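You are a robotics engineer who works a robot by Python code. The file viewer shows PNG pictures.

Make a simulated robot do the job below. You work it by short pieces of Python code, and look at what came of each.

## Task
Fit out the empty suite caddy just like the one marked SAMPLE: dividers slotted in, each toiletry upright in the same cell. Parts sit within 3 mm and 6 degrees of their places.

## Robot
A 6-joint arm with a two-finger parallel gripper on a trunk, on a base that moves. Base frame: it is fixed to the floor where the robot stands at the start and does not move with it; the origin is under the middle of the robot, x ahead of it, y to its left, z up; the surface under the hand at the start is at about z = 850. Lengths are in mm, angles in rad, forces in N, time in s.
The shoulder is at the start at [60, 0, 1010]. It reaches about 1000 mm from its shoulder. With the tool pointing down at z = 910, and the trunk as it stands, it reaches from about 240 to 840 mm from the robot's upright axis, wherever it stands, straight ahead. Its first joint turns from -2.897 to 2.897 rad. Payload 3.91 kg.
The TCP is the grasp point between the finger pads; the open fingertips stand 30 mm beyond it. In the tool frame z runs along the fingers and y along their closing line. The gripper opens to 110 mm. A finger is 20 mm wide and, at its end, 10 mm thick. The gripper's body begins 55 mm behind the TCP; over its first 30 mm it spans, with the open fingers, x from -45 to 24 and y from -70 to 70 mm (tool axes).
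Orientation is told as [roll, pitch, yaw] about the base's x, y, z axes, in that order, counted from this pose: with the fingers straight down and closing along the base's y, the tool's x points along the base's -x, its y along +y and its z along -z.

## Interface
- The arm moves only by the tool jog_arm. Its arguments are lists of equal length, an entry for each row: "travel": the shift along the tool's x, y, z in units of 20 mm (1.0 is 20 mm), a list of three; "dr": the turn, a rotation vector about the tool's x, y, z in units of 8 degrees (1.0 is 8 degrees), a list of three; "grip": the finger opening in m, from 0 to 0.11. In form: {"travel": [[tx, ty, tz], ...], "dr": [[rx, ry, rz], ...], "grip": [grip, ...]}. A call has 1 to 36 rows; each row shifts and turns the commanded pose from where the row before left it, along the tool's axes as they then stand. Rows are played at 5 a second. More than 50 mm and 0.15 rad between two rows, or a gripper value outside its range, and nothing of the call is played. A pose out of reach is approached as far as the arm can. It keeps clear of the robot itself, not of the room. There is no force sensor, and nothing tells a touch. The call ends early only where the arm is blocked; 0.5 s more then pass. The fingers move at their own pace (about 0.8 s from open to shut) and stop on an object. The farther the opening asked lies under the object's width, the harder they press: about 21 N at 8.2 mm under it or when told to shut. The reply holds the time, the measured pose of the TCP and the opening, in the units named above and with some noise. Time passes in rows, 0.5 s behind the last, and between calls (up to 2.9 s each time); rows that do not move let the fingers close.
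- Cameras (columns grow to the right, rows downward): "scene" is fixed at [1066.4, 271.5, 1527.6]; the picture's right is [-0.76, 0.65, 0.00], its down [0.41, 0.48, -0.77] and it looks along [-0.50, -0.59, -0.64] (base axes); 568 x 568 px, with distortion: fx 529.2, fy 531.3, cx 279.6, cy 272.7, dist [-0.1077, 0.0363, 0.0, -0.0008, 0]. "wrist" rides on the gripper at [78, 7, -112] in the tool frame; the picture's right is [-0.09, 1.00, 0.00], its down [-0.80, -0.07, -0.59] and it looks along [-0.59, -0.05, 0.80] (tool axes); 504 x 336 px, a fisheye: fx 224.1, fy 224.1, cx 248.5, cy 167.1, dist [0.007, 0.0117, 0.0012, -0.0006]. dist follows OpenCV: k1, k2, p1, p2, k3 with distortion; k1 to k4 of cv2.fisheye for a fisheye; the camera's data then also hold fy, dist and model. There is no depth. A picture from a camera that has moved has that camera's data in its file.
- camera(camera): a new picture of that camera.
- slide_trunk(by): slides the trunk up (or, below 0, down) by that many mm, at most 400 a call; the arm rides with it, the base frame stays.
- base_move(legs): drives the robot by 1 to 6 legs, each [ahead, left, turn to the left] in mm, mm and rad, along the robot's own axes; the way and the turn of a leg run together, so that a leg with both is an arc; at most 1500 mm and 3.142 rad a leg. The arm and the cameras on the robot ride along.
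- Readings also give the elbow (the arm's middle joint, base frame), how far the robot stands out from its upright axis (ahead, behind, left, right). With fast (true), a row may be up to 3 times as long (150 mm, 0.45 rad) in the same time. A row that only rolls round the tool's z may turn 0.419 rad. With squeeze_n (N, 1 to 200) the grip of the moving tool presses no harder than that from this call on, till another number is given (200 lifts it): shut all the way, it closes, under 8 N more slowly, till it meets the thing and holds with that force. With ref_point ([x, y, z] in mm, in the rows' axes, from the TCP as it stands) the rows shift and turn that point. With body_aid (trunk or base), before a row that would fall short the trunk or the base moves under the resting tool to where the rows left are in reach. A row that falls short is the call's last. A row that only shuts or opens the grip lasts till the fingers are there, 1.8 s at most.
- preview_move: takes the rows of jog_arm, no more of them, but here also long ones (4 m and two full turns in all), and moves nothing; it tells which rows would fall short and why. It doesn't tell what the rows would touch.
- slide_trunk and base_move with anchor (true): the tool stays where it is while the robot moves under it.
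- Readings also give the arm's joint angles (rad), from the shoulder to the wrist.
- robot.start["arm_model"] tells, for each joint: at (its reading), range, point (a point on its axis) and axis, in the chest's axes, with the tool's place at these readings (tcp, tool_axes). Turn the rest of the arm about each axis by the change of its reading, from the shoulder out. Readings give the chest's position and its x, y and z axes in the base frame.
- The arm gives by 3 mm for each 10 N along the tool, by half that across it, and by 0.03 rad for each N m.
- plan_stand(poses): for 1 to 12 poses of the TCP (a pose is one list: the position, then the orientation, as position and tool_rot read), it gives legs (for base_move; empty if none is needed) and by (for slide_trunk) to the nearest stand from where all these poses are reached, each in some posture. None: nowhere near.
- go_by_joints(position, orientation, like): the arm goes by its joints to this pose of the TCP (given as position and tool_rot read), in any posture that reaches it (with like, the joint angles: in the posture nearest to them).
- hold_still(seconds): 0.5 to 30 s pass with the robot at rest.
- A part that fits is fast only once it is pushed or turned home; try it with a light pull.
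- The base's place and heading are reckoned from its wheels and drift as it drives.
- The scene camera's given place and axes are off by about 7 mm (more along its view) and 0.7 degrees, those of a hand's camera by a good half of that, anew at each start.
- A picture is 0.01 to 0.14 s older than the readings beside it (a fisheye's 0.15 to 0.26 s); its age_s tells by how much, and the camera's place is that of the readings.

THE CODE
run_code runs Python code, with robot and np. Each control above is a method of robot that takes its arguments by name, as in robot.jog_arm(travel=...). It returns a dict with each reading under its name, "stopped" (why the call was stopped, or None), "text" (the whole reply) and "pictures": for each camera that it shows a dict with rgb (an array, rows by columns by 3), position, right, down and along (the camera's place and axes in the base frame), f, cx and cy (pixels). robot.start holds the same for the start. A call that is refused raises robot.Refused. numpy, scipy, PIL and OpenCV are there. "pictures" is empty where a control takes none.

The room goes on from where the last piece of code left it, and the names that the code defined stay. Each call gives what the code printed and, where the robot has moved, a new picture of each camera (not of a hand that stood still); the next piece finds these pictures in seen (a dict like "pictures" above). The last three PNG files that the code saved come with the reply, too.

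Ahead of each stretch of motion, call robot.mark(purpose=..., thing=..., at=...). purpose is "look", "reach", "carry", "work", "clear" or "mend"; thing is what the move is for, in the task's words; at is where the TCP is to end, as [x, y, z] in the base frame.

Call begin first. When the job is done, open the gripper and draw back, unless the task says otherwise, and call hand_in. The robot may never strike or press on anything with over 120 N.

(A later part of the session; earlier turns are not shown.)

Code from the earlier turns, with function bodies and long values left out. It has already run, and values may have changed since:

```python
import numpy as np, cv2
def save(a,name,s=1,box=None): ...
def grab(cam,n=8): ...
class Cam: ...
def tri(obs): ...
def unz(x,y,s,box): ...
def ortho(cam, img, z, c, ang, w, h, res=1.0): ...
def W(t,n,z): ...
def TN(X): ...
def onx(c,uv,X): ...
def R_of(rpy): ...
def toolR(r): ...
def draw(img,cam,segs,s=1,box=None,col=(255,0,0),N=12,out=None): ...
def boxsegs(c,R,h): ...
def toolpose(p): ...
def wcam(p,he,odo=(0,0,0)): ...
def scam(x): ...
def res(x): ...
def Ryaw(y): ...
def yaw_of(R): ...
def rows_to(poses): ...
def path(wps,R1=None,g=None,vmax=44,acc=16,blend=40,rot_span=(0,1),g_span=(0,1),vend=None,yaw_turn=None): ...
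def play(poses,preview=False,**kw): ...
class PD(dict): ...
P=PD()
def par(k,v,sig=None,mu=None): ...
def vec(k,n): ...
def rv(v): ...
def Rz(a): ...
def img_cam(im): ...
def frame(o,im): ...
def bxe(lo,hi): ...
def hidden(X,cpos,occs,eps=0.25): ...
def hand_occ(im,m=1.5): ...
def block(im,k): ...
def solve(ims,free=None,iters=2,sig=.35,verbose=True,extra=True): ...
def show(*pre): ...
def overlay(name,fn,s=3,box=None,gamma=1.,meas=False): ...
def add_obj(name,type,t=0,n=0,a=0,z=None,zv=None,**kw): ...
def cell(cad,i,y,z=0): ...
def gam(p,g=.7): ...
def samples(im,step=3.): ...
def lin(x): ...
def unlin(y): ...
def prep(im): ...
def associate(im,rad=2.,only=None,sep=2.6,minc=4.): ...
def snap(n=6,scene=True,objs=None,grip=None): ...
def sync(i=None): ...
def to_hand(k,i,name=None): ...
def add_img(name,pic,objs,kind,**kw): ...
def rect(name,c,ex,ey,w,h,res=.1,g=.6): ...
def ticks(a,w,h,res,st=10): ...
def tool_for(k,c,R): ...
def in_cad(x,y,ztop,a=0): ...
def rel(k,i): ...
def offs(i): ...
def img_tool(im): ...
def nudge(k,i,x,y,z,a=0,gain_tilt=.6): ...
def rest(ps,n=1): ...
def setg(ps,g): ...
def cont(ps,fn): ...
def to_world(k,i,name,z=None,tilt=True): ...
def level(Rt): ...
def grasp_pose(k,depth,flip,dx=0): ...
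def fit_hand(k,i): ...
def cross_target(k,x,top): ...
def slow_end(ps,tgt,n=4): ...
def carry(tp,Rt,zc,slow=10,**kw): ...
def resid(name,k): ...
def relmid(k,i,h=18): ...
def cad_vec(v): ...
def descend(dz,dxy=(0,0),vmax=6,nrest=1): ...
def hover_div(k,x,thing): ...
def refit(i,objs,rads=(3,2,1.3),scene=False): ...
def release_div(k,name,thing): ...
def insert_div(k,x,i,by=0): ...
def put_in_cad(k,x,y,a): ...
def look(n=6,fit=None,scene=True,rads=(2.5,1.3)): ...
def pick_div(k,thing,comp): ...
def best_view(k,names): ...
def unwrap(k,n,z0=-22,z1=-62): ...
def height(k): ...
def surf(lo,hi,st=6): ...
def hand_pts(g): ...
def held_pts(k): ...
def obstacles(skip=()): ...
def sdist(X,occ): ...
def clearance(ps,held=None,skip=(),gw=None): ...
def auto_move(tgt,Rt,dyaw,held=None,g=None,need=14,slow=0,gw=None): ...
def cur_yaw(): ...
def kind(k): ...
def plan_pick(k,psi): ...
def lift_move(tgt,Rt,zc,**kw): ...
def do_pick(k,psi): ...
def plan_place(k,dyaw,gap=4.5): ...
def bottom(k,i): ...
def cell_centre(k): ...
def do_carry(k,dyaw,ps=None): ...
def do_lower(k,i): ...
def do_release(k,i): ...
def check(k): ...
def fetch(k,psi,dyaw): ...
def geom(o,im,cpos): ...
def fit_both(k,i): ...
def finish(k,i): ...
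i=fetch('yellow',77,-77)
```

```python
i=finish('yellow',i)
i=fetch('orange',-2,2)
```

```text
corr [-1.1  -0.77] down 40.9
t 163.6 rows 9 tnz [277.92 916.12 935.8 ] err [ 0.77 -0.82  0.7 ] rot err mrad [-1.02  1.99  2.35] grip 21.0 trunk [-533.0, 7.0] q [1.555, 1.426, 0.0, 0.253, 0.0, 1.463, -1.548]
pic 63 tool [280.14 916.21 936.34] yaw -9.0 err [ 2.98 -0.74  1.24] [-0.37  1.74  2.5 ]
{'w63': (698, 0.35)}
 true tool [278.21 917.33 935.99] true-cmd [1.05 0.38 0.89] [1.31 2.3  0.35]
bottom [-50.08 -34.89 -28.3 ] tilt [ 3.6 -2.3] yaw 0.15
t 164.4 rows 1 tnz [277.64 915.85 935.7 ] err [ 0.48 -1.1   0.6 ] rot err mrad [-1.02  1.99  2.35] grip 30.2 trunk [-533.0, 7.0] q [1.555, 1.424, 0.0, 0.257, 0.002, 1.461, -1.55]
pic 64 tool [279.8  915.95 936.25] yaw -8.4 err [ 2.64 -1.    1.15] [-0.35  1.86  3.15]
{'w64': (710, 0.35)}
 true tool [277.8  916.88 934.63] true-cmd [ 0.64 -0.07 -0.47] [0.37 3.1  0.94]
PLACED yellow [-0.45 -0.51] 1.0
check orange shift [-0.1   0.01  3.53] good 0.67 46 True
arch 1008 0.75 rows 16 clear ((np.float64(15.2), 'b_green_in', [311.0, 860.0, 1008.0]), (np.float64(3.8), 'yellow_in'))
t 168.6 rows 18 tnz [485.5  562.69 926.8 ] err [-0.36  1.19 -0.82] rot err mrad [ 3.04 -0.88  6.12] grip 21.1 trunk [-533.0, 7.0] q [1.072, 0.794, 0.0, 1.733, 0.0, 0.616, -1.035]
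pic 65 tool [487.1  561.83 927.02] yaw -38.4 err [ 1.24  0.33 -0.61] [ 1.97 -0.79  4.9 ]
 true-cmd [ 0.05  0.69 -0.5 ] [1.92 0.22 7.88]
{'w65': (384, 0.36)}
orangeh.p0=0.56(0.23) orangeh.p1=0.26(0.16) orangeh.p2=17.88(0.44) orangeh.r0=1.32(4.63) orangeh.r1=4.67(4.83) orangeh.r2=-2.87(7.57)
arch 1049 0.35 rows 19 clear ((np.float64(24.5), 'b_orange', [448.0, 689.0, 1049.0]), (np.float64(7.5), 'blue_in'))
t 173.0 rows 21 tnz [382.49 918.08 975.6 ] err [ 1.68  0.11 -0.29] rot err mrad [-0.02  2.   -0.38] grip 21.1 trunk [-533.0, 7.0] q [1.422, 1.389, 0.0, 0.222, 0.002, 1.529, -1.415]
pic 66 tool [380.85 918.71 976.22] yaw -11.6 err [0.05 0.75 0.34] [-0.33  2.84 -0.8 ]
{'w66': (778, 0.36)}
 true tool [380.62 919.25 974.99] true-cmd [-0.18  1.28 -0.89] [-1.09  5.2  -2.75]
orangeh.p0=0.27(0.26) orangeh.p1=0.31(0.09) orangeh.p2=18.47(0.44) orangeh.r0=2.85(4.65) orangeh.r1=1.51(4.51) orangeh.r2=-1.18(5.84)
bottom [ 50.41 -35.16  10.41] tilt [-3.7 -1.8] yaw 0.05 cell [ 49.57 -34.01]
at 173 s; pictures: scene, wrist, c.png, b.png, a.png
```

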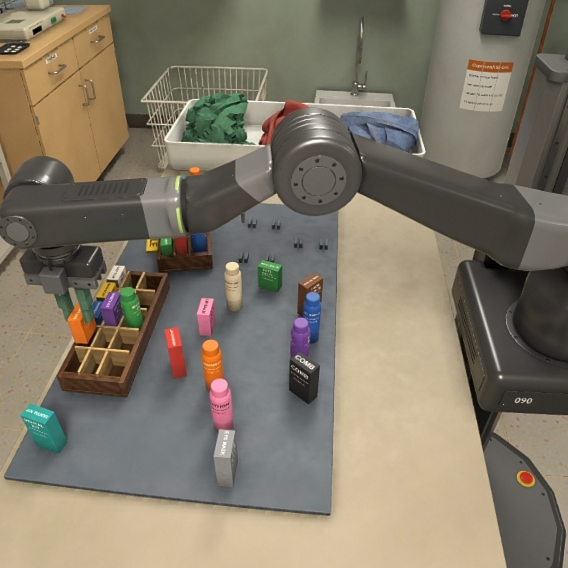

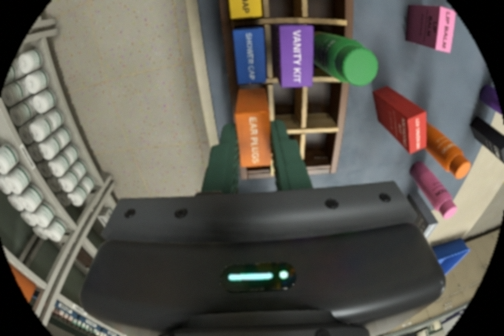

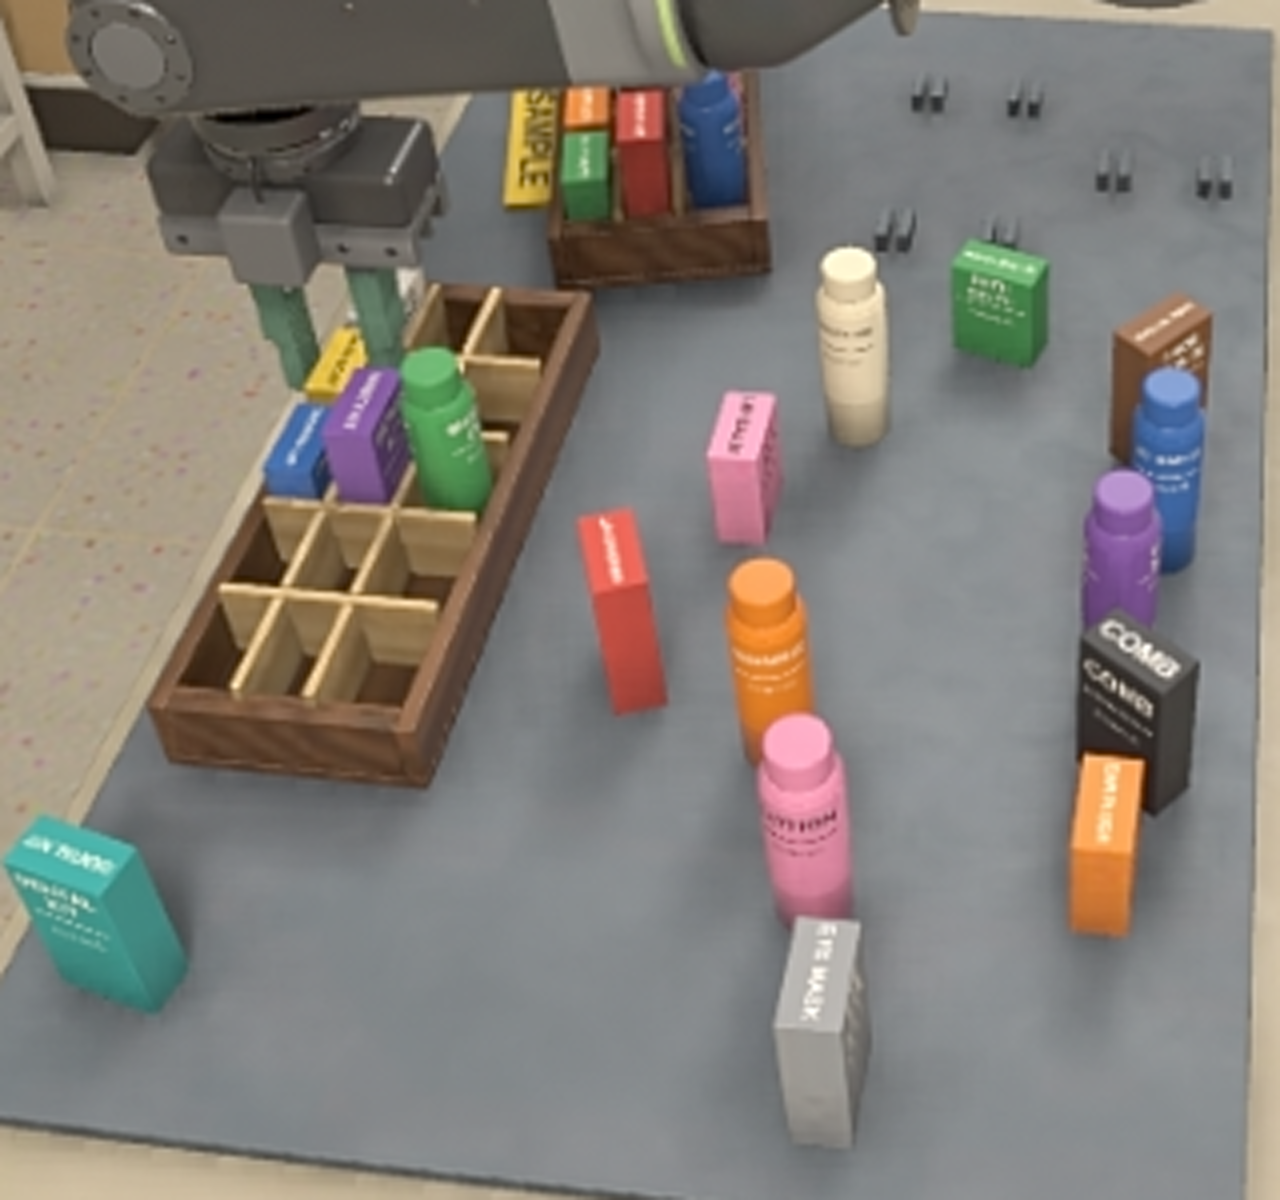

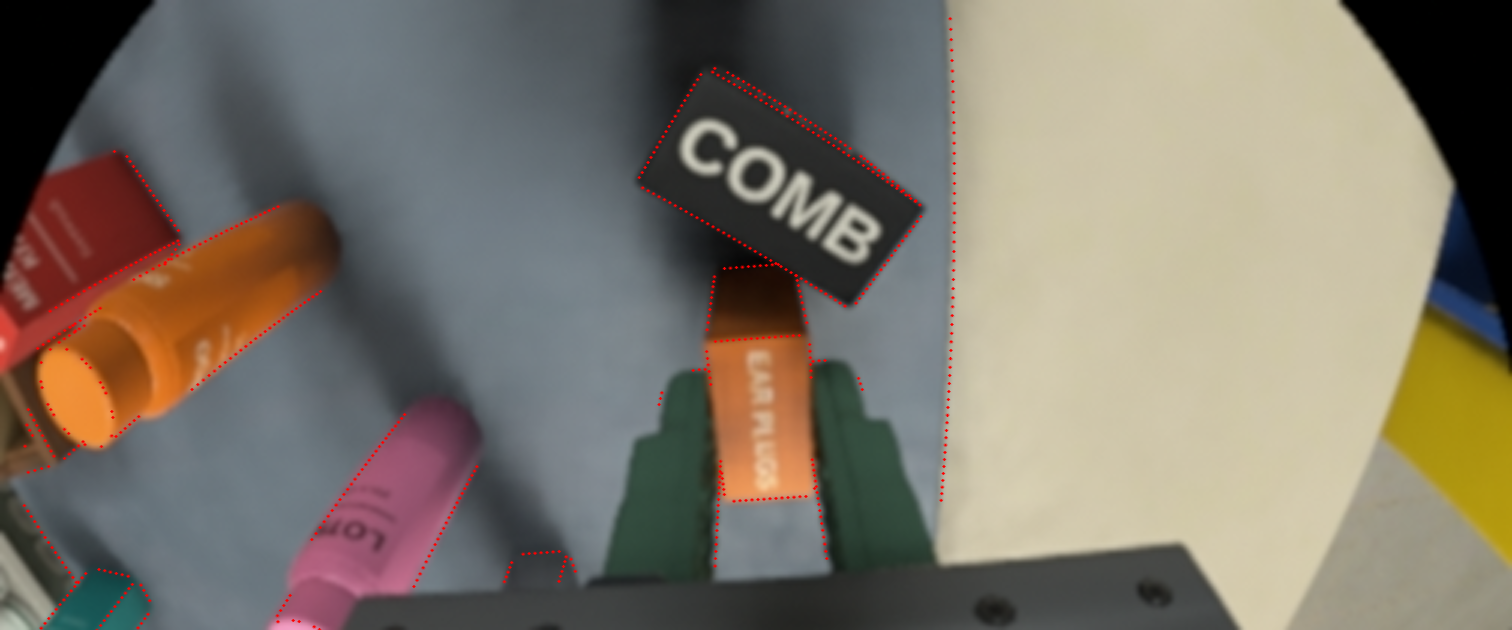

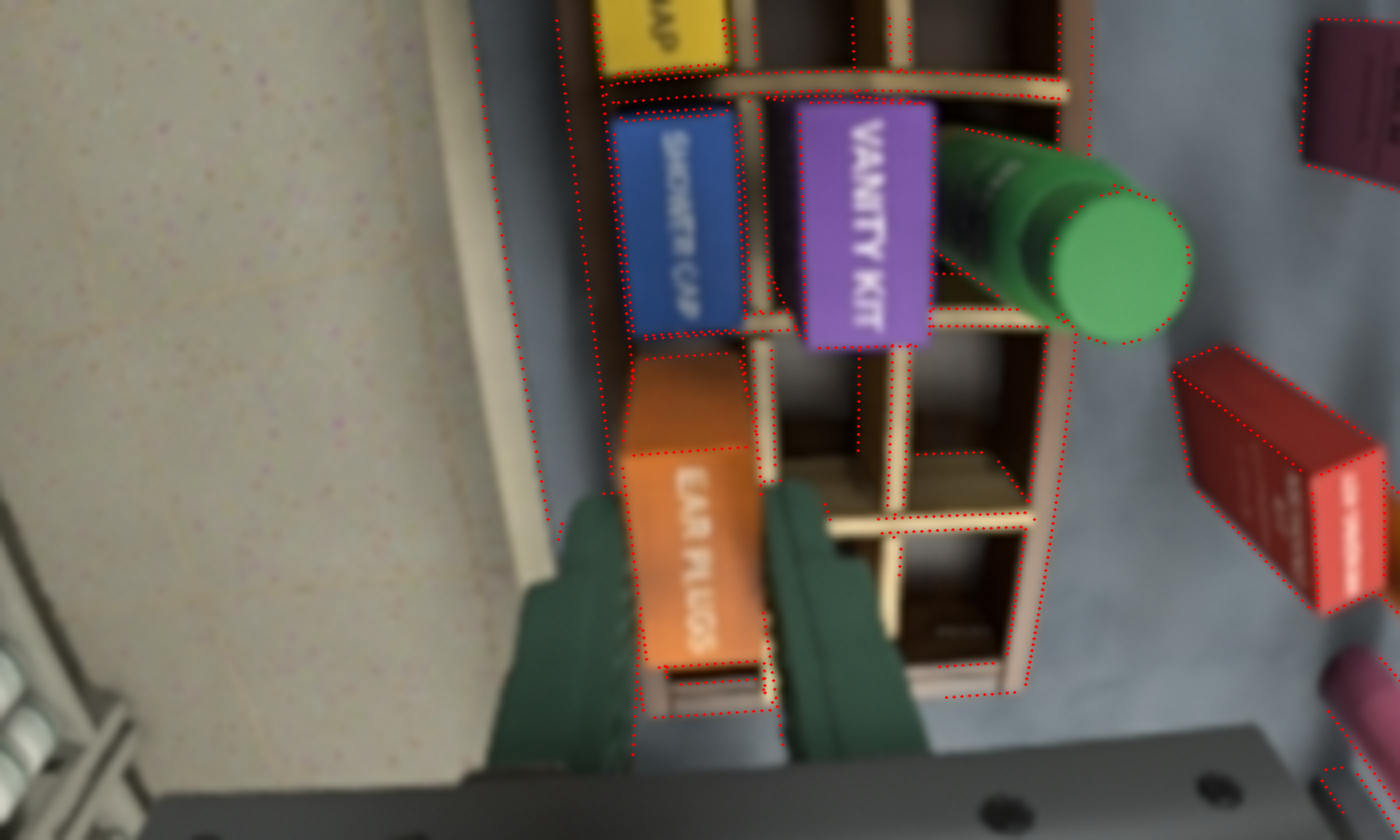

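```python
i=finish('orange',i)
i=fetch('brown',-41.5,41.5)
```

```text
corr [-0.69  0.7 ] down 40.4
t 174.9 rows 9 tnz [381.   917.75 936.2 ] err [0.87 0.5  0.67] rot err mrad [-0.02  2.   -0.38] grip 21.1 trunk [-533.0, 7.0] q [1.422, 1.424, 0.0, 0.258, 0.002, 1.459, -1.415]
pic 67 tool [382.95 919.08 936.1 ] yaw -11.4 err [2.82 1.83 0.57] [-0.32  3.76 -0.56]
{'w67': (791, 0.42)}
 true tool [379.76 918.12 936.68] true-cmd [-0.37  0.87  1.15] [-0.79  4.32 -2.71]
bottom [ 49.59 -34.32 -28.  ] tilt [-4.4  1.2] yaw 0.25
t 175.7 rows 1 tnz [380.64 917.4  936.  ] err [0.51 0.16 0.47] rot err mrad [0.99 2.01 7.62] grip 30.1 trunk [-533.0, 7.0] q [1.422, 1.422, 0.0, 0.262, 0.002, 1.457, -1.424]
pic 68 tool [381.21 916.8  935.48] yaw -3.2 err [ 1.07 -0.45 -0.05] [1.37 2.4  7.59]
{'w68': (818, 0.41)}
 true tool [380.18 917.45 934.84] true-cmd [ 0.05  0.2  -0.69] [-0.75  3.73  5.96]
PLACED orange [-0.27  0.13] 0.4
check brown shift [ -0.26  -0.09 -10.53] good 0.86 35 True
arch 1007 0.75 rows 15 clear ((np.float64(14.4), 'b_green_in', [344.0, 825.0, 1007.0]), (np.float64(3.9), 'orange_in'))
t 179.5 rows 17 tnz [236.08 552.63 945.5 ] err [-2.16  1.22 -0.58] rot err mrad [ 4.81 -2.41  2.9 ] grip 20.8 trunk [-533.0, 7.0] q [1.644, 0.724, 0.0, 1.805, -0.005, 0.616, -0.922]
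pic 69 tool [237.4  552.54 945.05] yaw -723.6 err [-0.84  1.13 -1.03] [ 3.4  -1.08  3.5 ]
 true-cmd [-1.36 -0.1  -0.96] [ 4.3 -1.5  6.5]
{'w69': (384, 0.34)}
brownh.p0=-1.30(0.53) brownh.p1=0.29(0.29) brownh.p2=13.69(0.64) brownh.r0=5.67(4.70) brownh.r1=-1.90(5.19) brownh.r2=-4.23(9.15)
arch 1067 0.35 rows 19 clear ((np.float64(14.3), 'b_green_in', [370.0, 867.0, 1062.0]), (np.float64(8.4), 'orange_in'))
t 183.8 rows 21 tnz [379.88 888.78 992.4 ] err [ 0.46  0.8  -1.26] rot err mrad [-0.99 -1.01 -0.74] grip 20.8 trunk [-533.0, 7.0] q [1.417, 1.251, 0.0, 0.471, -0.002, 1.419, -1.41]
pic 70 tool [380.71 887.87 991.92] yaw -9.8 err [ 1.29 -0.11 -1.73] [ 0.89 -2.19 -0.29]
{'w70': (758, 0.34)}
 true tool [378.85 888.73 991.49] true-cmd [-0.57  0.75 -2.17] [-0.43 -0.18 -1.89]
brownh.p0=-1.90(0.38) brownh.p1=0.19(0.21) brownh.p2=14.59(0.86) brownh.r0=0.91(5.49) brownh.r1=-4.36(2.98) brownh.r2=-0.86(8.80)
bottom [50.35 -4.84  8.82] tilt [-4.2 -0.5] yaw 0.2 cell [49.57 -3.99]
at 184 s; pictures: scene, wrist, c.png, b.png, a.png
```

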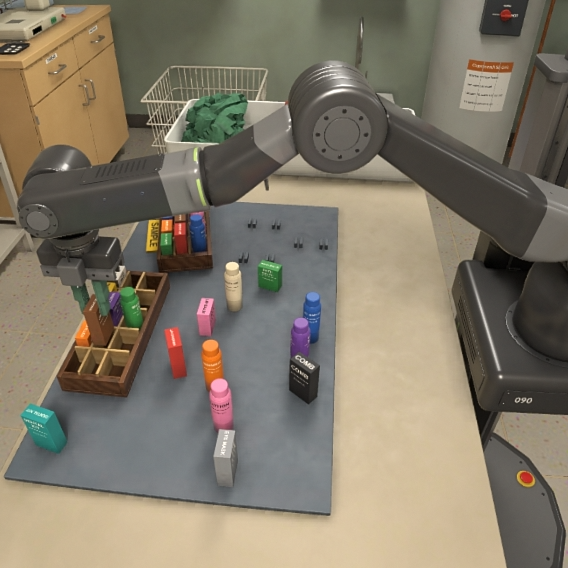

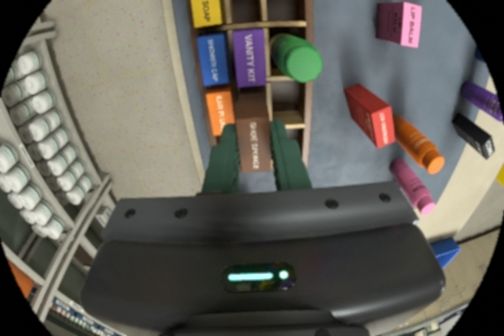

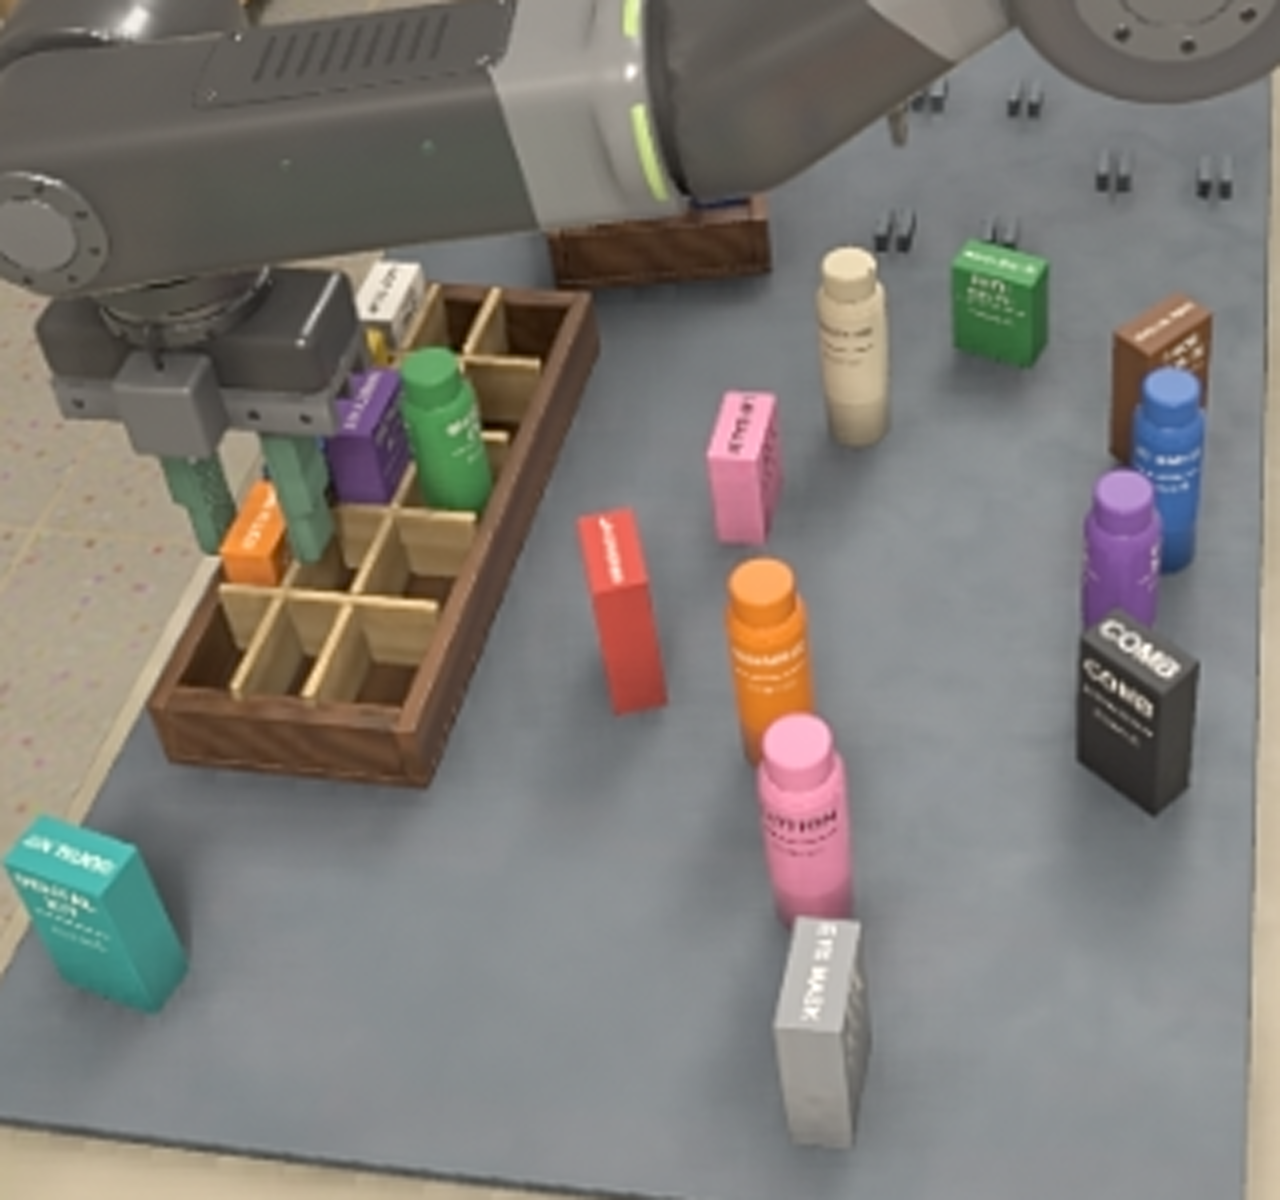

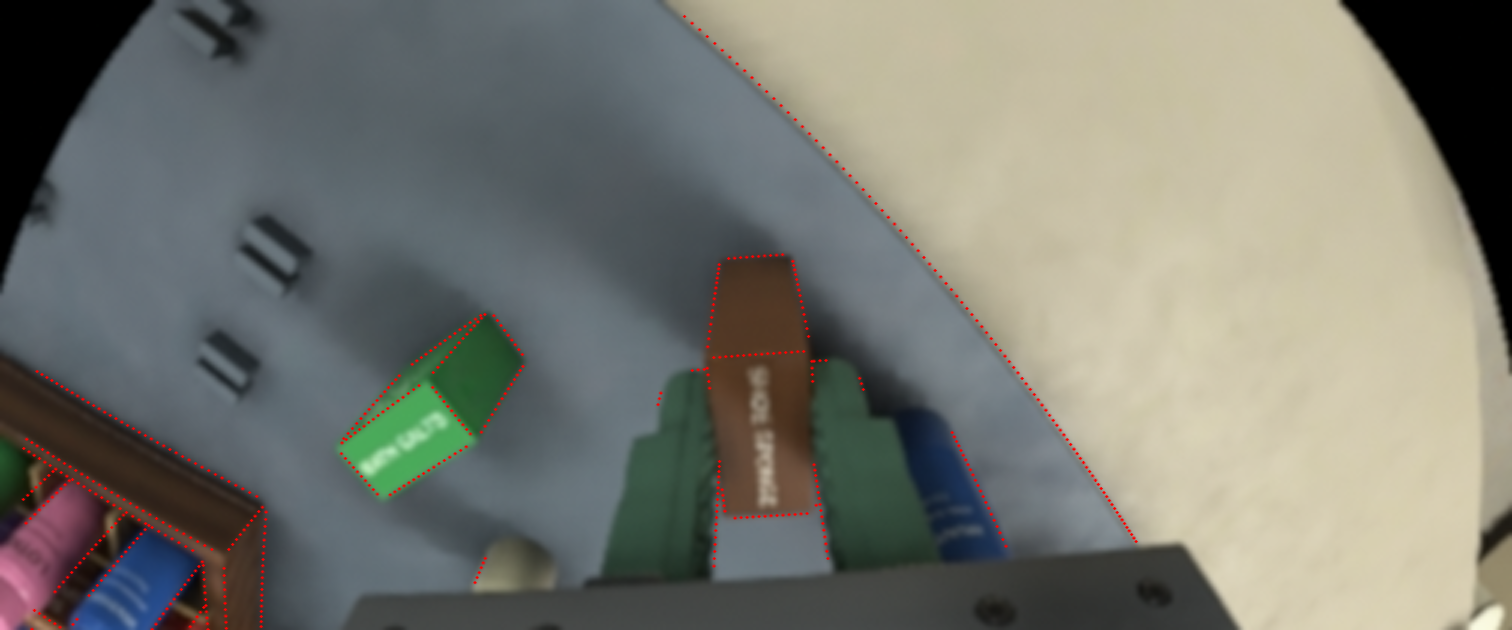

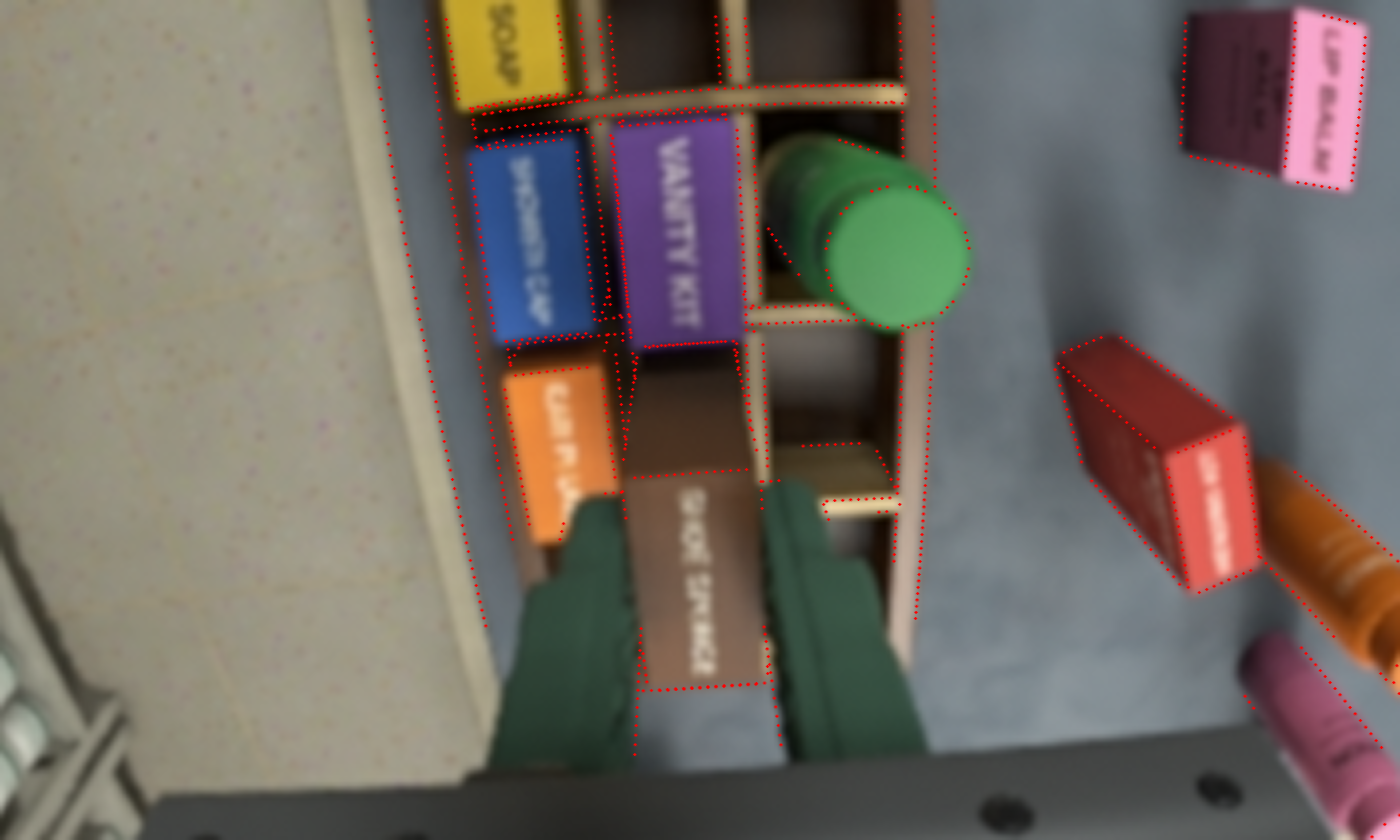

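```python
i=finish('brown',i)
i=fetch('black',51,-51)
```

```text
corr [-0.76  0.57] down 39.4
t 185.8 rows 9 tnz [378.66 887.88 951.5 ] err [-0.01  0.49 -2.75] rot err mrad [-2.99 -1.03 -0.74] grip 20.8 trunk [-533.0, 7.0] q [1.417, 1.29, 0.0, 0.501, -0.003, 1.351, -1.41]
pic 71 tool [379.16 888.9  953.7 ] yaw -10.9 err [ 0.49  1.5  -0.55] [-1.51 -2.74 -1.45]
{'w71': (867, 0.33)}
 true tool [378.61 888.19 953.45] true-cmd [-0.06  0.8  -0.8 ] [-0.03 -0.09 -2.67]
bottom [ 49.94  -4.22 -29.2 ] tilt [-3.3 -0.2] yaw 0.12
t 186.5 rows 1 tnz [378.86 887.38 951.9 ] err [ 0.19 -0.01 -2.35] rot err mrad [ 0.01 -2.    4.26] grip 29.4 trunk [-533.0, 7.0] q [1.417, 1.288, 0.0, 0.501, -0.002, 1.351, -1.415]
pic 72 tool [379.74 887.3  953.89] yaw -6.6 err [ 1.07 -0.09 -0.36] [-0.46 -1.51  2.85]
{'w72': (898, 0.35)}
 true tool [379.19 887.49 952.98] true-cmd [ 0.52  0.1  -1.26] [0.11 0.94 3.62]
PLACED brown [0.02 0.76] -0.6
check black shift [-0.25  0.1   8.88] good 0.93 56 True
arch 1003 0.55 rows 14 clear ((np.float64(14.7), 'brown_in', [379.0, 884.0, 984.0]), (np.float64(3.5), 'brown_in'))
t 190.2 rows 16 tnz [430.16 553.57 946.3 ] err [-0.45  0.1   0.22] rot err mrad [ 0.62 -0.78  5.16] grip 20.8 trunk [-533.0, 7.0] q [1.18, 0.723, 0.0, 1.805, -0.003, 0.614, -2.084]
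pic 73 tool [432.94 552.5  945.84] yaw 904.2 err [ 2.33 -0.97 -0.24] [ 1.41 -0.8   4.61]
 true-cmd [ 0.34  0.38 -1.02] [ 2.93 -1.29  6.07]
{'w73': (320, 0.37)}
blackh.p0=-0.18(0.36) blackh.p1=0.27(0.17) blackh.p2=14.27(0.45) blackh.r0=-3.57(2.89) blackh.r1=4.63(5.06) blackh.r2=-4.27(8.40)
arch 1067 0.35 rows 19 clear ((np.float64(14.1), 'b_green_in', [290.0, 865.0, 1062.0]), (np.float64(6.8), 'purple_in'))
t 194.5 rows 21 tnz [280.92 888.06 993.1 ] err [ 0.37  1.66 -1.14] rot err mrad [-0.97 -3.01  4.23] grip 20.8 trunk [-533.0, 7.0] q [1.55, 1.25, 0.0, 0.469, -0.003, 1.421, -1.545]
pic 74 tool [280.95 889.03 992.95] yaw -9.4 err [ 0.4   2.63 -1.29] [-0.89 -3.36  4.08]
{'w74': (673, 0.3)}
 true tool [280.78 887.83 992.55] true-cmd [ 0.23  1.43 -1.68] [-0.91 -1.84  2.92]
blackh.p0=-0.41(0.29) blackh.p1=0.24(0.20) blackh.p2=14.56(0.46) blackh.r0=0.42(4.06) blackh.r1=2.81(3.77) blackh.r2=-0.95(8.76)
bottom [-49.88  -5.51   9.92] tilt [4.6 0.5] yaw 0.24 cell [-50.55  -3.99]
at 195 s; pictures: scene, wrist, c.png, b.png, a.png
```

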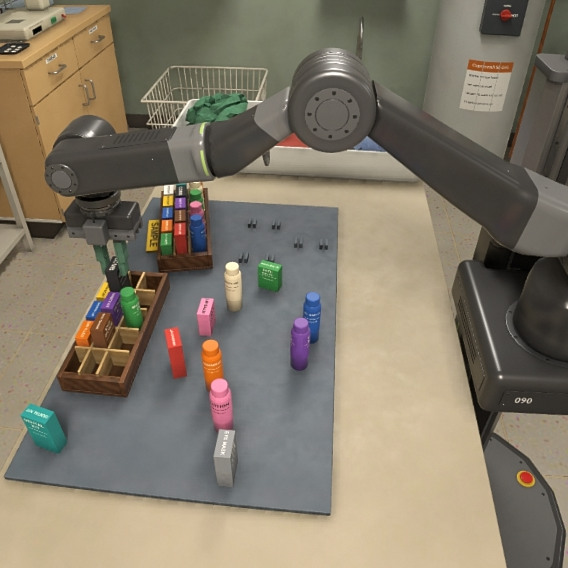

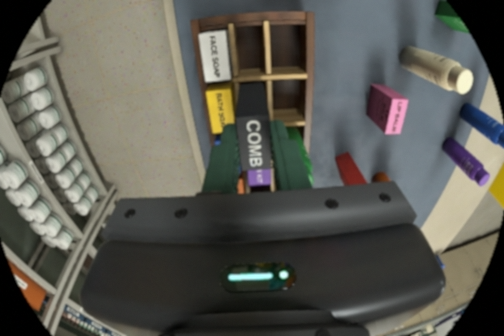

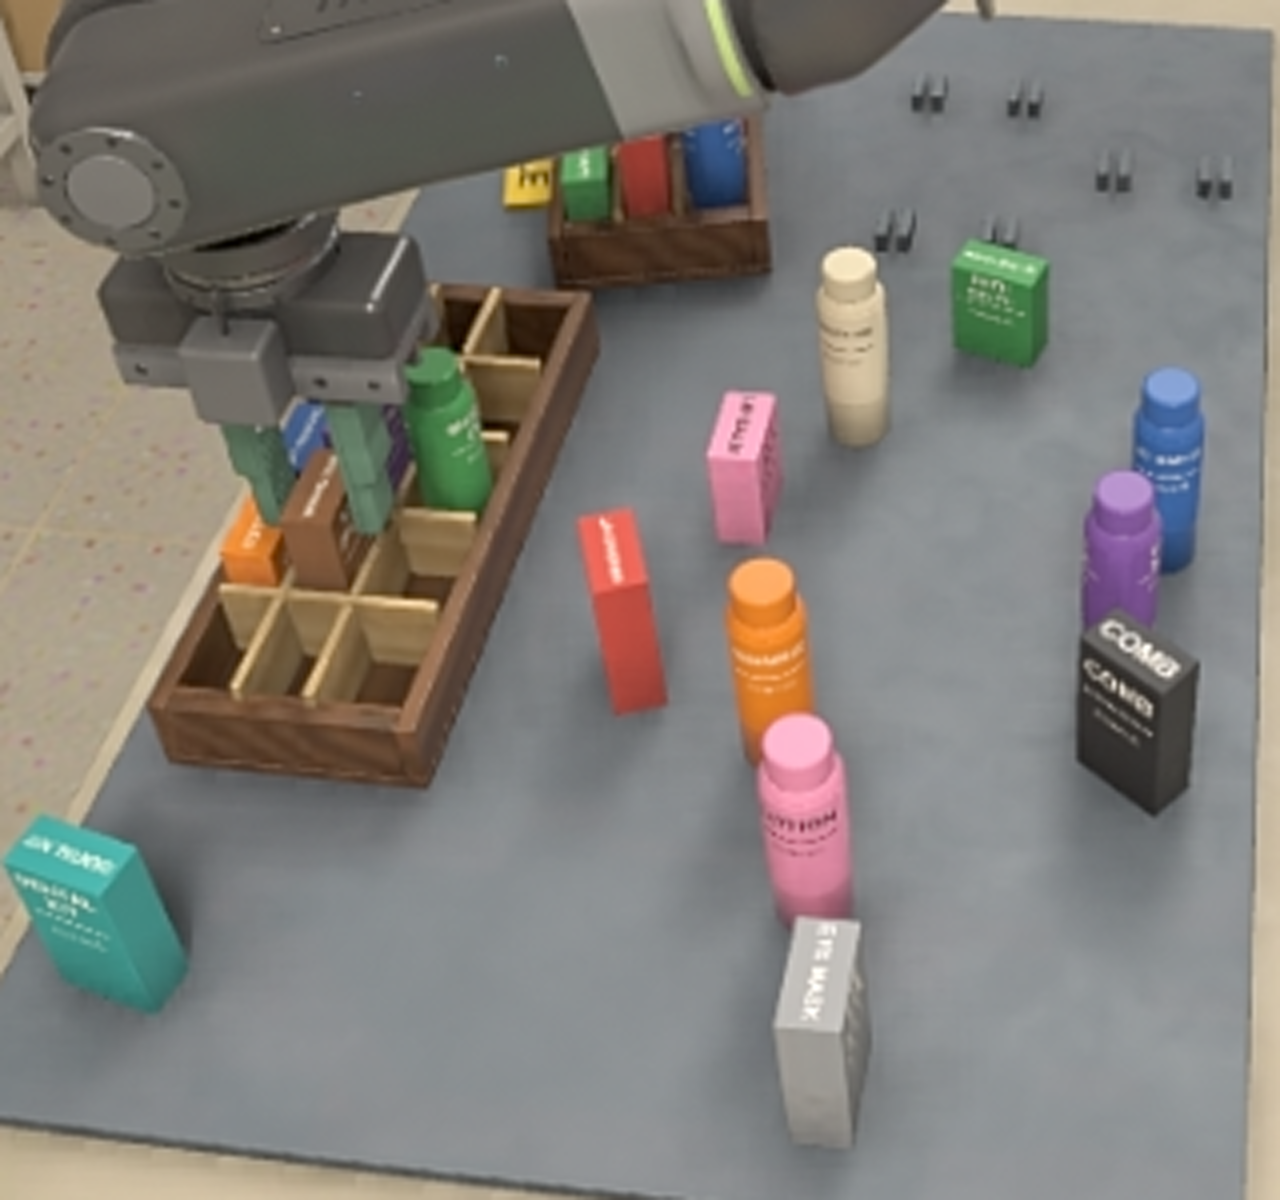

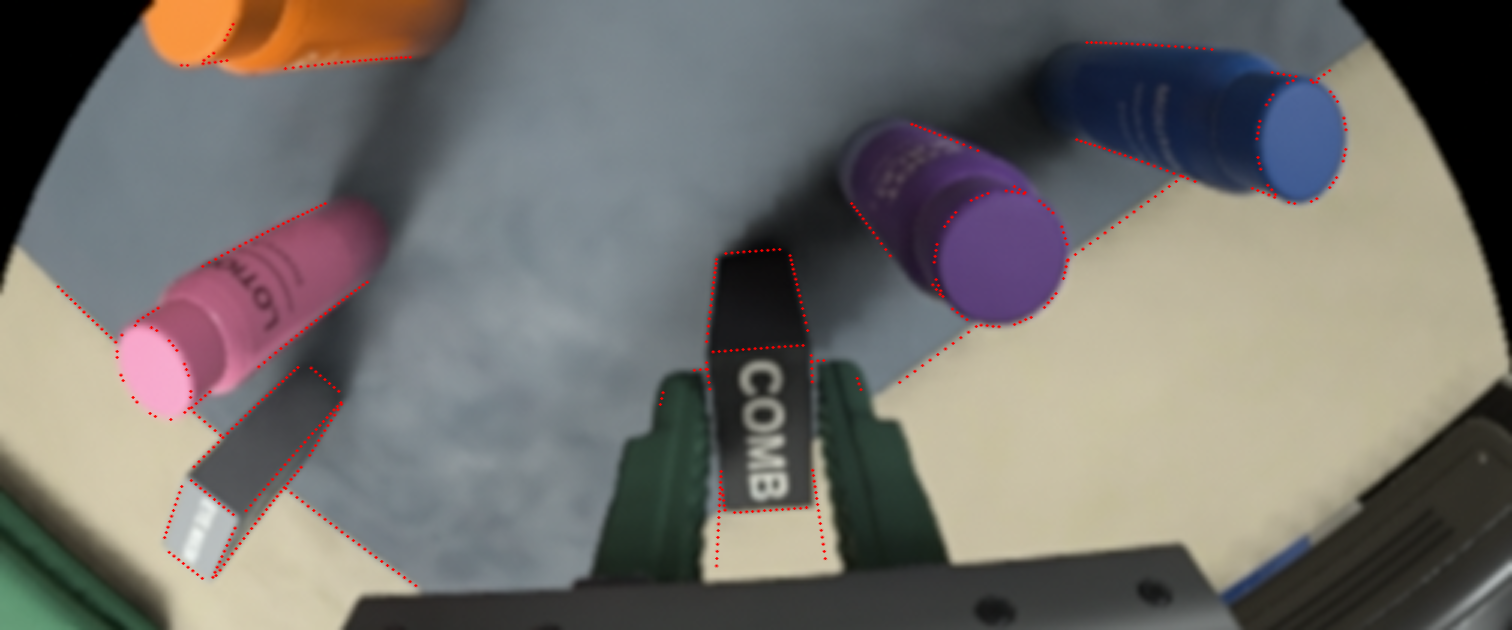

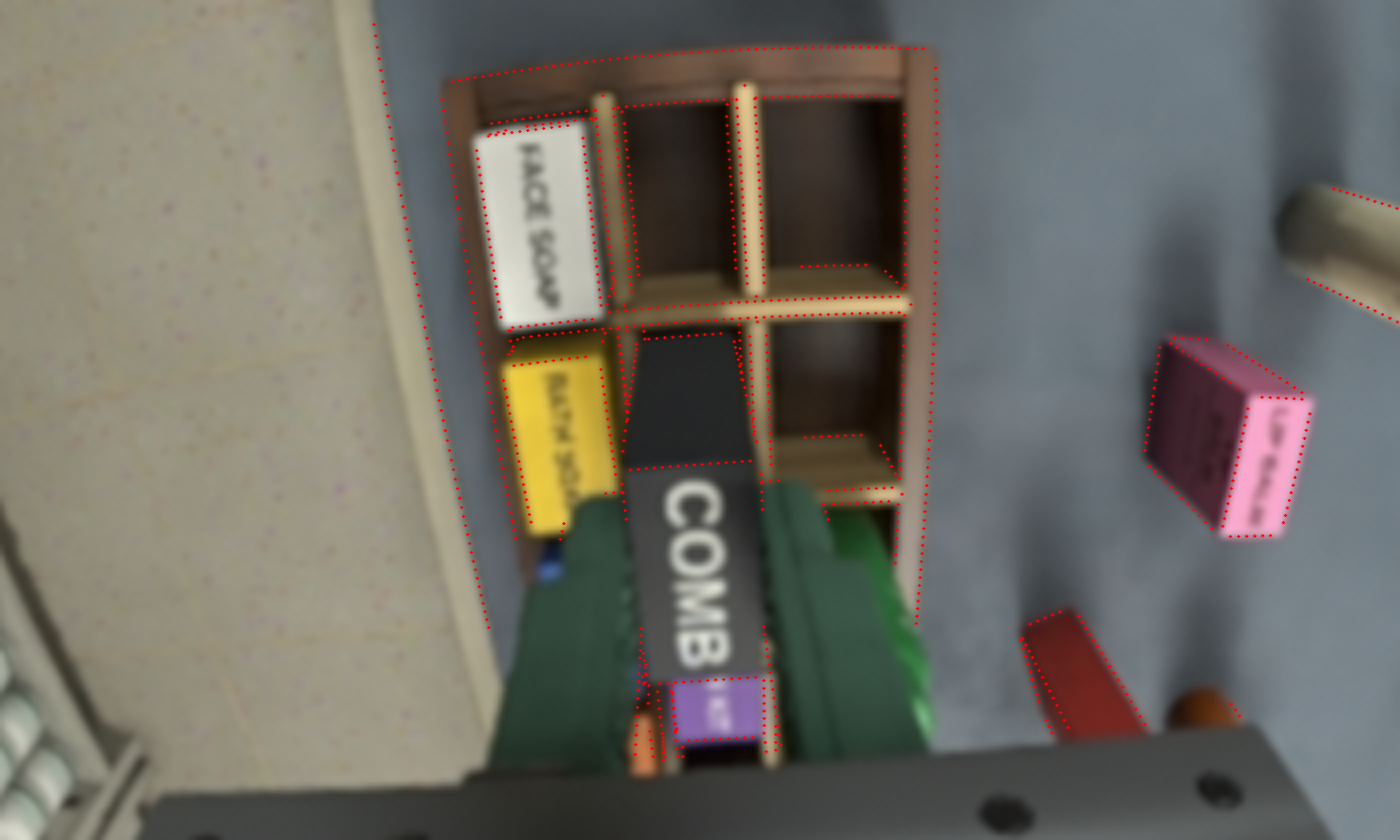

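```python
i=finish('black',i)
print({k:round(np.degrees(P[k+'.a']/1e3),1) for k in ('b_cream','b_orange','b_pink','b_blue','green','red','teal2')})
i=fetch('b_cream',-35,-76)
```

```text
corr [-0.31  1.02] down 40.3
t 196.4 rows 9 tnz [280.35 884.32 953.9 ] err [ 0.09 -1.06 -0.07] rot err mrad [-2.97 -3.03  4.24] grip 20.8 trunk [-533.0, 7.0] q [1.55, 1.285, 0.0, 0.51, -0.003, 1.346, -1.546]
pic 75 tool [281.92 886.57 952.47] yaw -7.7 err [ 1.66  1.19 -1.5 ] [-2.93 -3.21  5.76]
{'w75': (690, 0.29)}
 true tool [279.74 885.88 954.77] true-cmd [-0.53  0.5   0.8 ] [-0.59 -2.04  4.07]
bottom [-50.83  -3.44 -28.53] tilt [6.1 0.8] yaw 0.32
t 197.2 rows 1 tnz [279.93 884.19 954.2 ] err [-0.34 -1.19  0.23] rot err mrad [-0.97 -3.01  4.23] grip 29.8 trunk [-533.0, 7.0] q [1.552, 1.285, 0.0, 0.51, -0.003, 1.346, -1.546]
pic 76 tool [281.47 886.44 952.76] yaw -7.8 err [ 1.2   1.06 -1.21] [-2.86 -3.43  5.61]
{'w76': (716, 0.3)}
 true tool [279.82 885.44 953.36] true-cmd [-0.44  0.06 -0.61] [-1.87 -1.33  3.9 ]
PLACED black [-1.32  1.22] 0.4
{'b_cream': np.float64(-104.0), 'b_orange': np.float64(-74.5), 'b_pink': np.float64(-89.0), 'b_blue': np.float64(-86.0), 'green': np.float64(72.1), 'red': np.float64(-158.3), 'teal2': np.float64(-103.9)}
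check b_cream shift [0.32 0.03 0.  ] good 0.8 30 True
arch 1010 0.55 rows 10 clear ((np.float64(16.3), 'b_cream', [241.0, 700.0, 1001.0]), (np.float64(3.6), 'black_in'))
t 200.3 rows 12 tnz [238.21 693.19 972.5 ] err [-0.97  1.68 -0.36] rot err mrad [-3.03 -0.9   6.66] grip 23.0 trunk [-533.0, 7.0] q [1.621, 0.86, 0.0, 1.363, -0.003, 0.915, -1.016]
pic 77 tool [238.92 692.91 972.82] yaw -606.7 err [-0.26  1.4  -0.04] [-2.65 -2.    7.14]
 true-cmd [-0.08 -0.26 -0.61] [-4.56 -2.52  8.75]
{'w77': (621, 0.32)}
b_creamh.p0=-0.26(0.38) b_creamh.p1=-0.05(0.15) b_creamh.p2=17.61(0.60) b_creamh.r0=2.70(3.13) b_creamh.r1=-0.17(5.01) b_creamh.r2=-1210.03(0.00)
arch 1058 0.35 rows 18 clear ((np.float64(14.9), 'black_in', [279.0, 844.0, 1053.0]), (np.float64(6.9), 'black_in'))
t 204.4 rows 20 tnz [ 281.12  854.11 1019.  ] err [-0.29  2.19 -2.35] rot err mrad [-1.12 -2.6   2.06] grip 23.1 trunk [-533.0, 7.0] q [1.548, 1.121, 0.0, 0.665, -0.002, 1.354, 0.394]
pic 78 tool [ 282.3   853.82 1020.38] yaw -1945.8 err [ 0.89  1.91 -0.96] [-3.28 -1.49  3.42]
{'w78': (1133, 0.34)}
 true tool [ 282.02  853.11 1019.66] true-cmd [ 0.61  1.19 -1.69] [-2.42 -0.97  3.72]
b_creamh.p0=0.59(0.33) b_creamh.p1=-0.01(0.13) b_creamh.p2=16.83(0.59) b_creamh.r0=2.26(2.50) b_creamh.r1=-8.01(3.12) b_creamh.r2=-1210.03(0.00)
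bottom [-49.63  28.73  10.99] tilt [5.9 8.5] yaw -179.9 cell [-50.55  30.02]
at 204 s; pictures: scene, wrist, c.png, b.png, a.png
```

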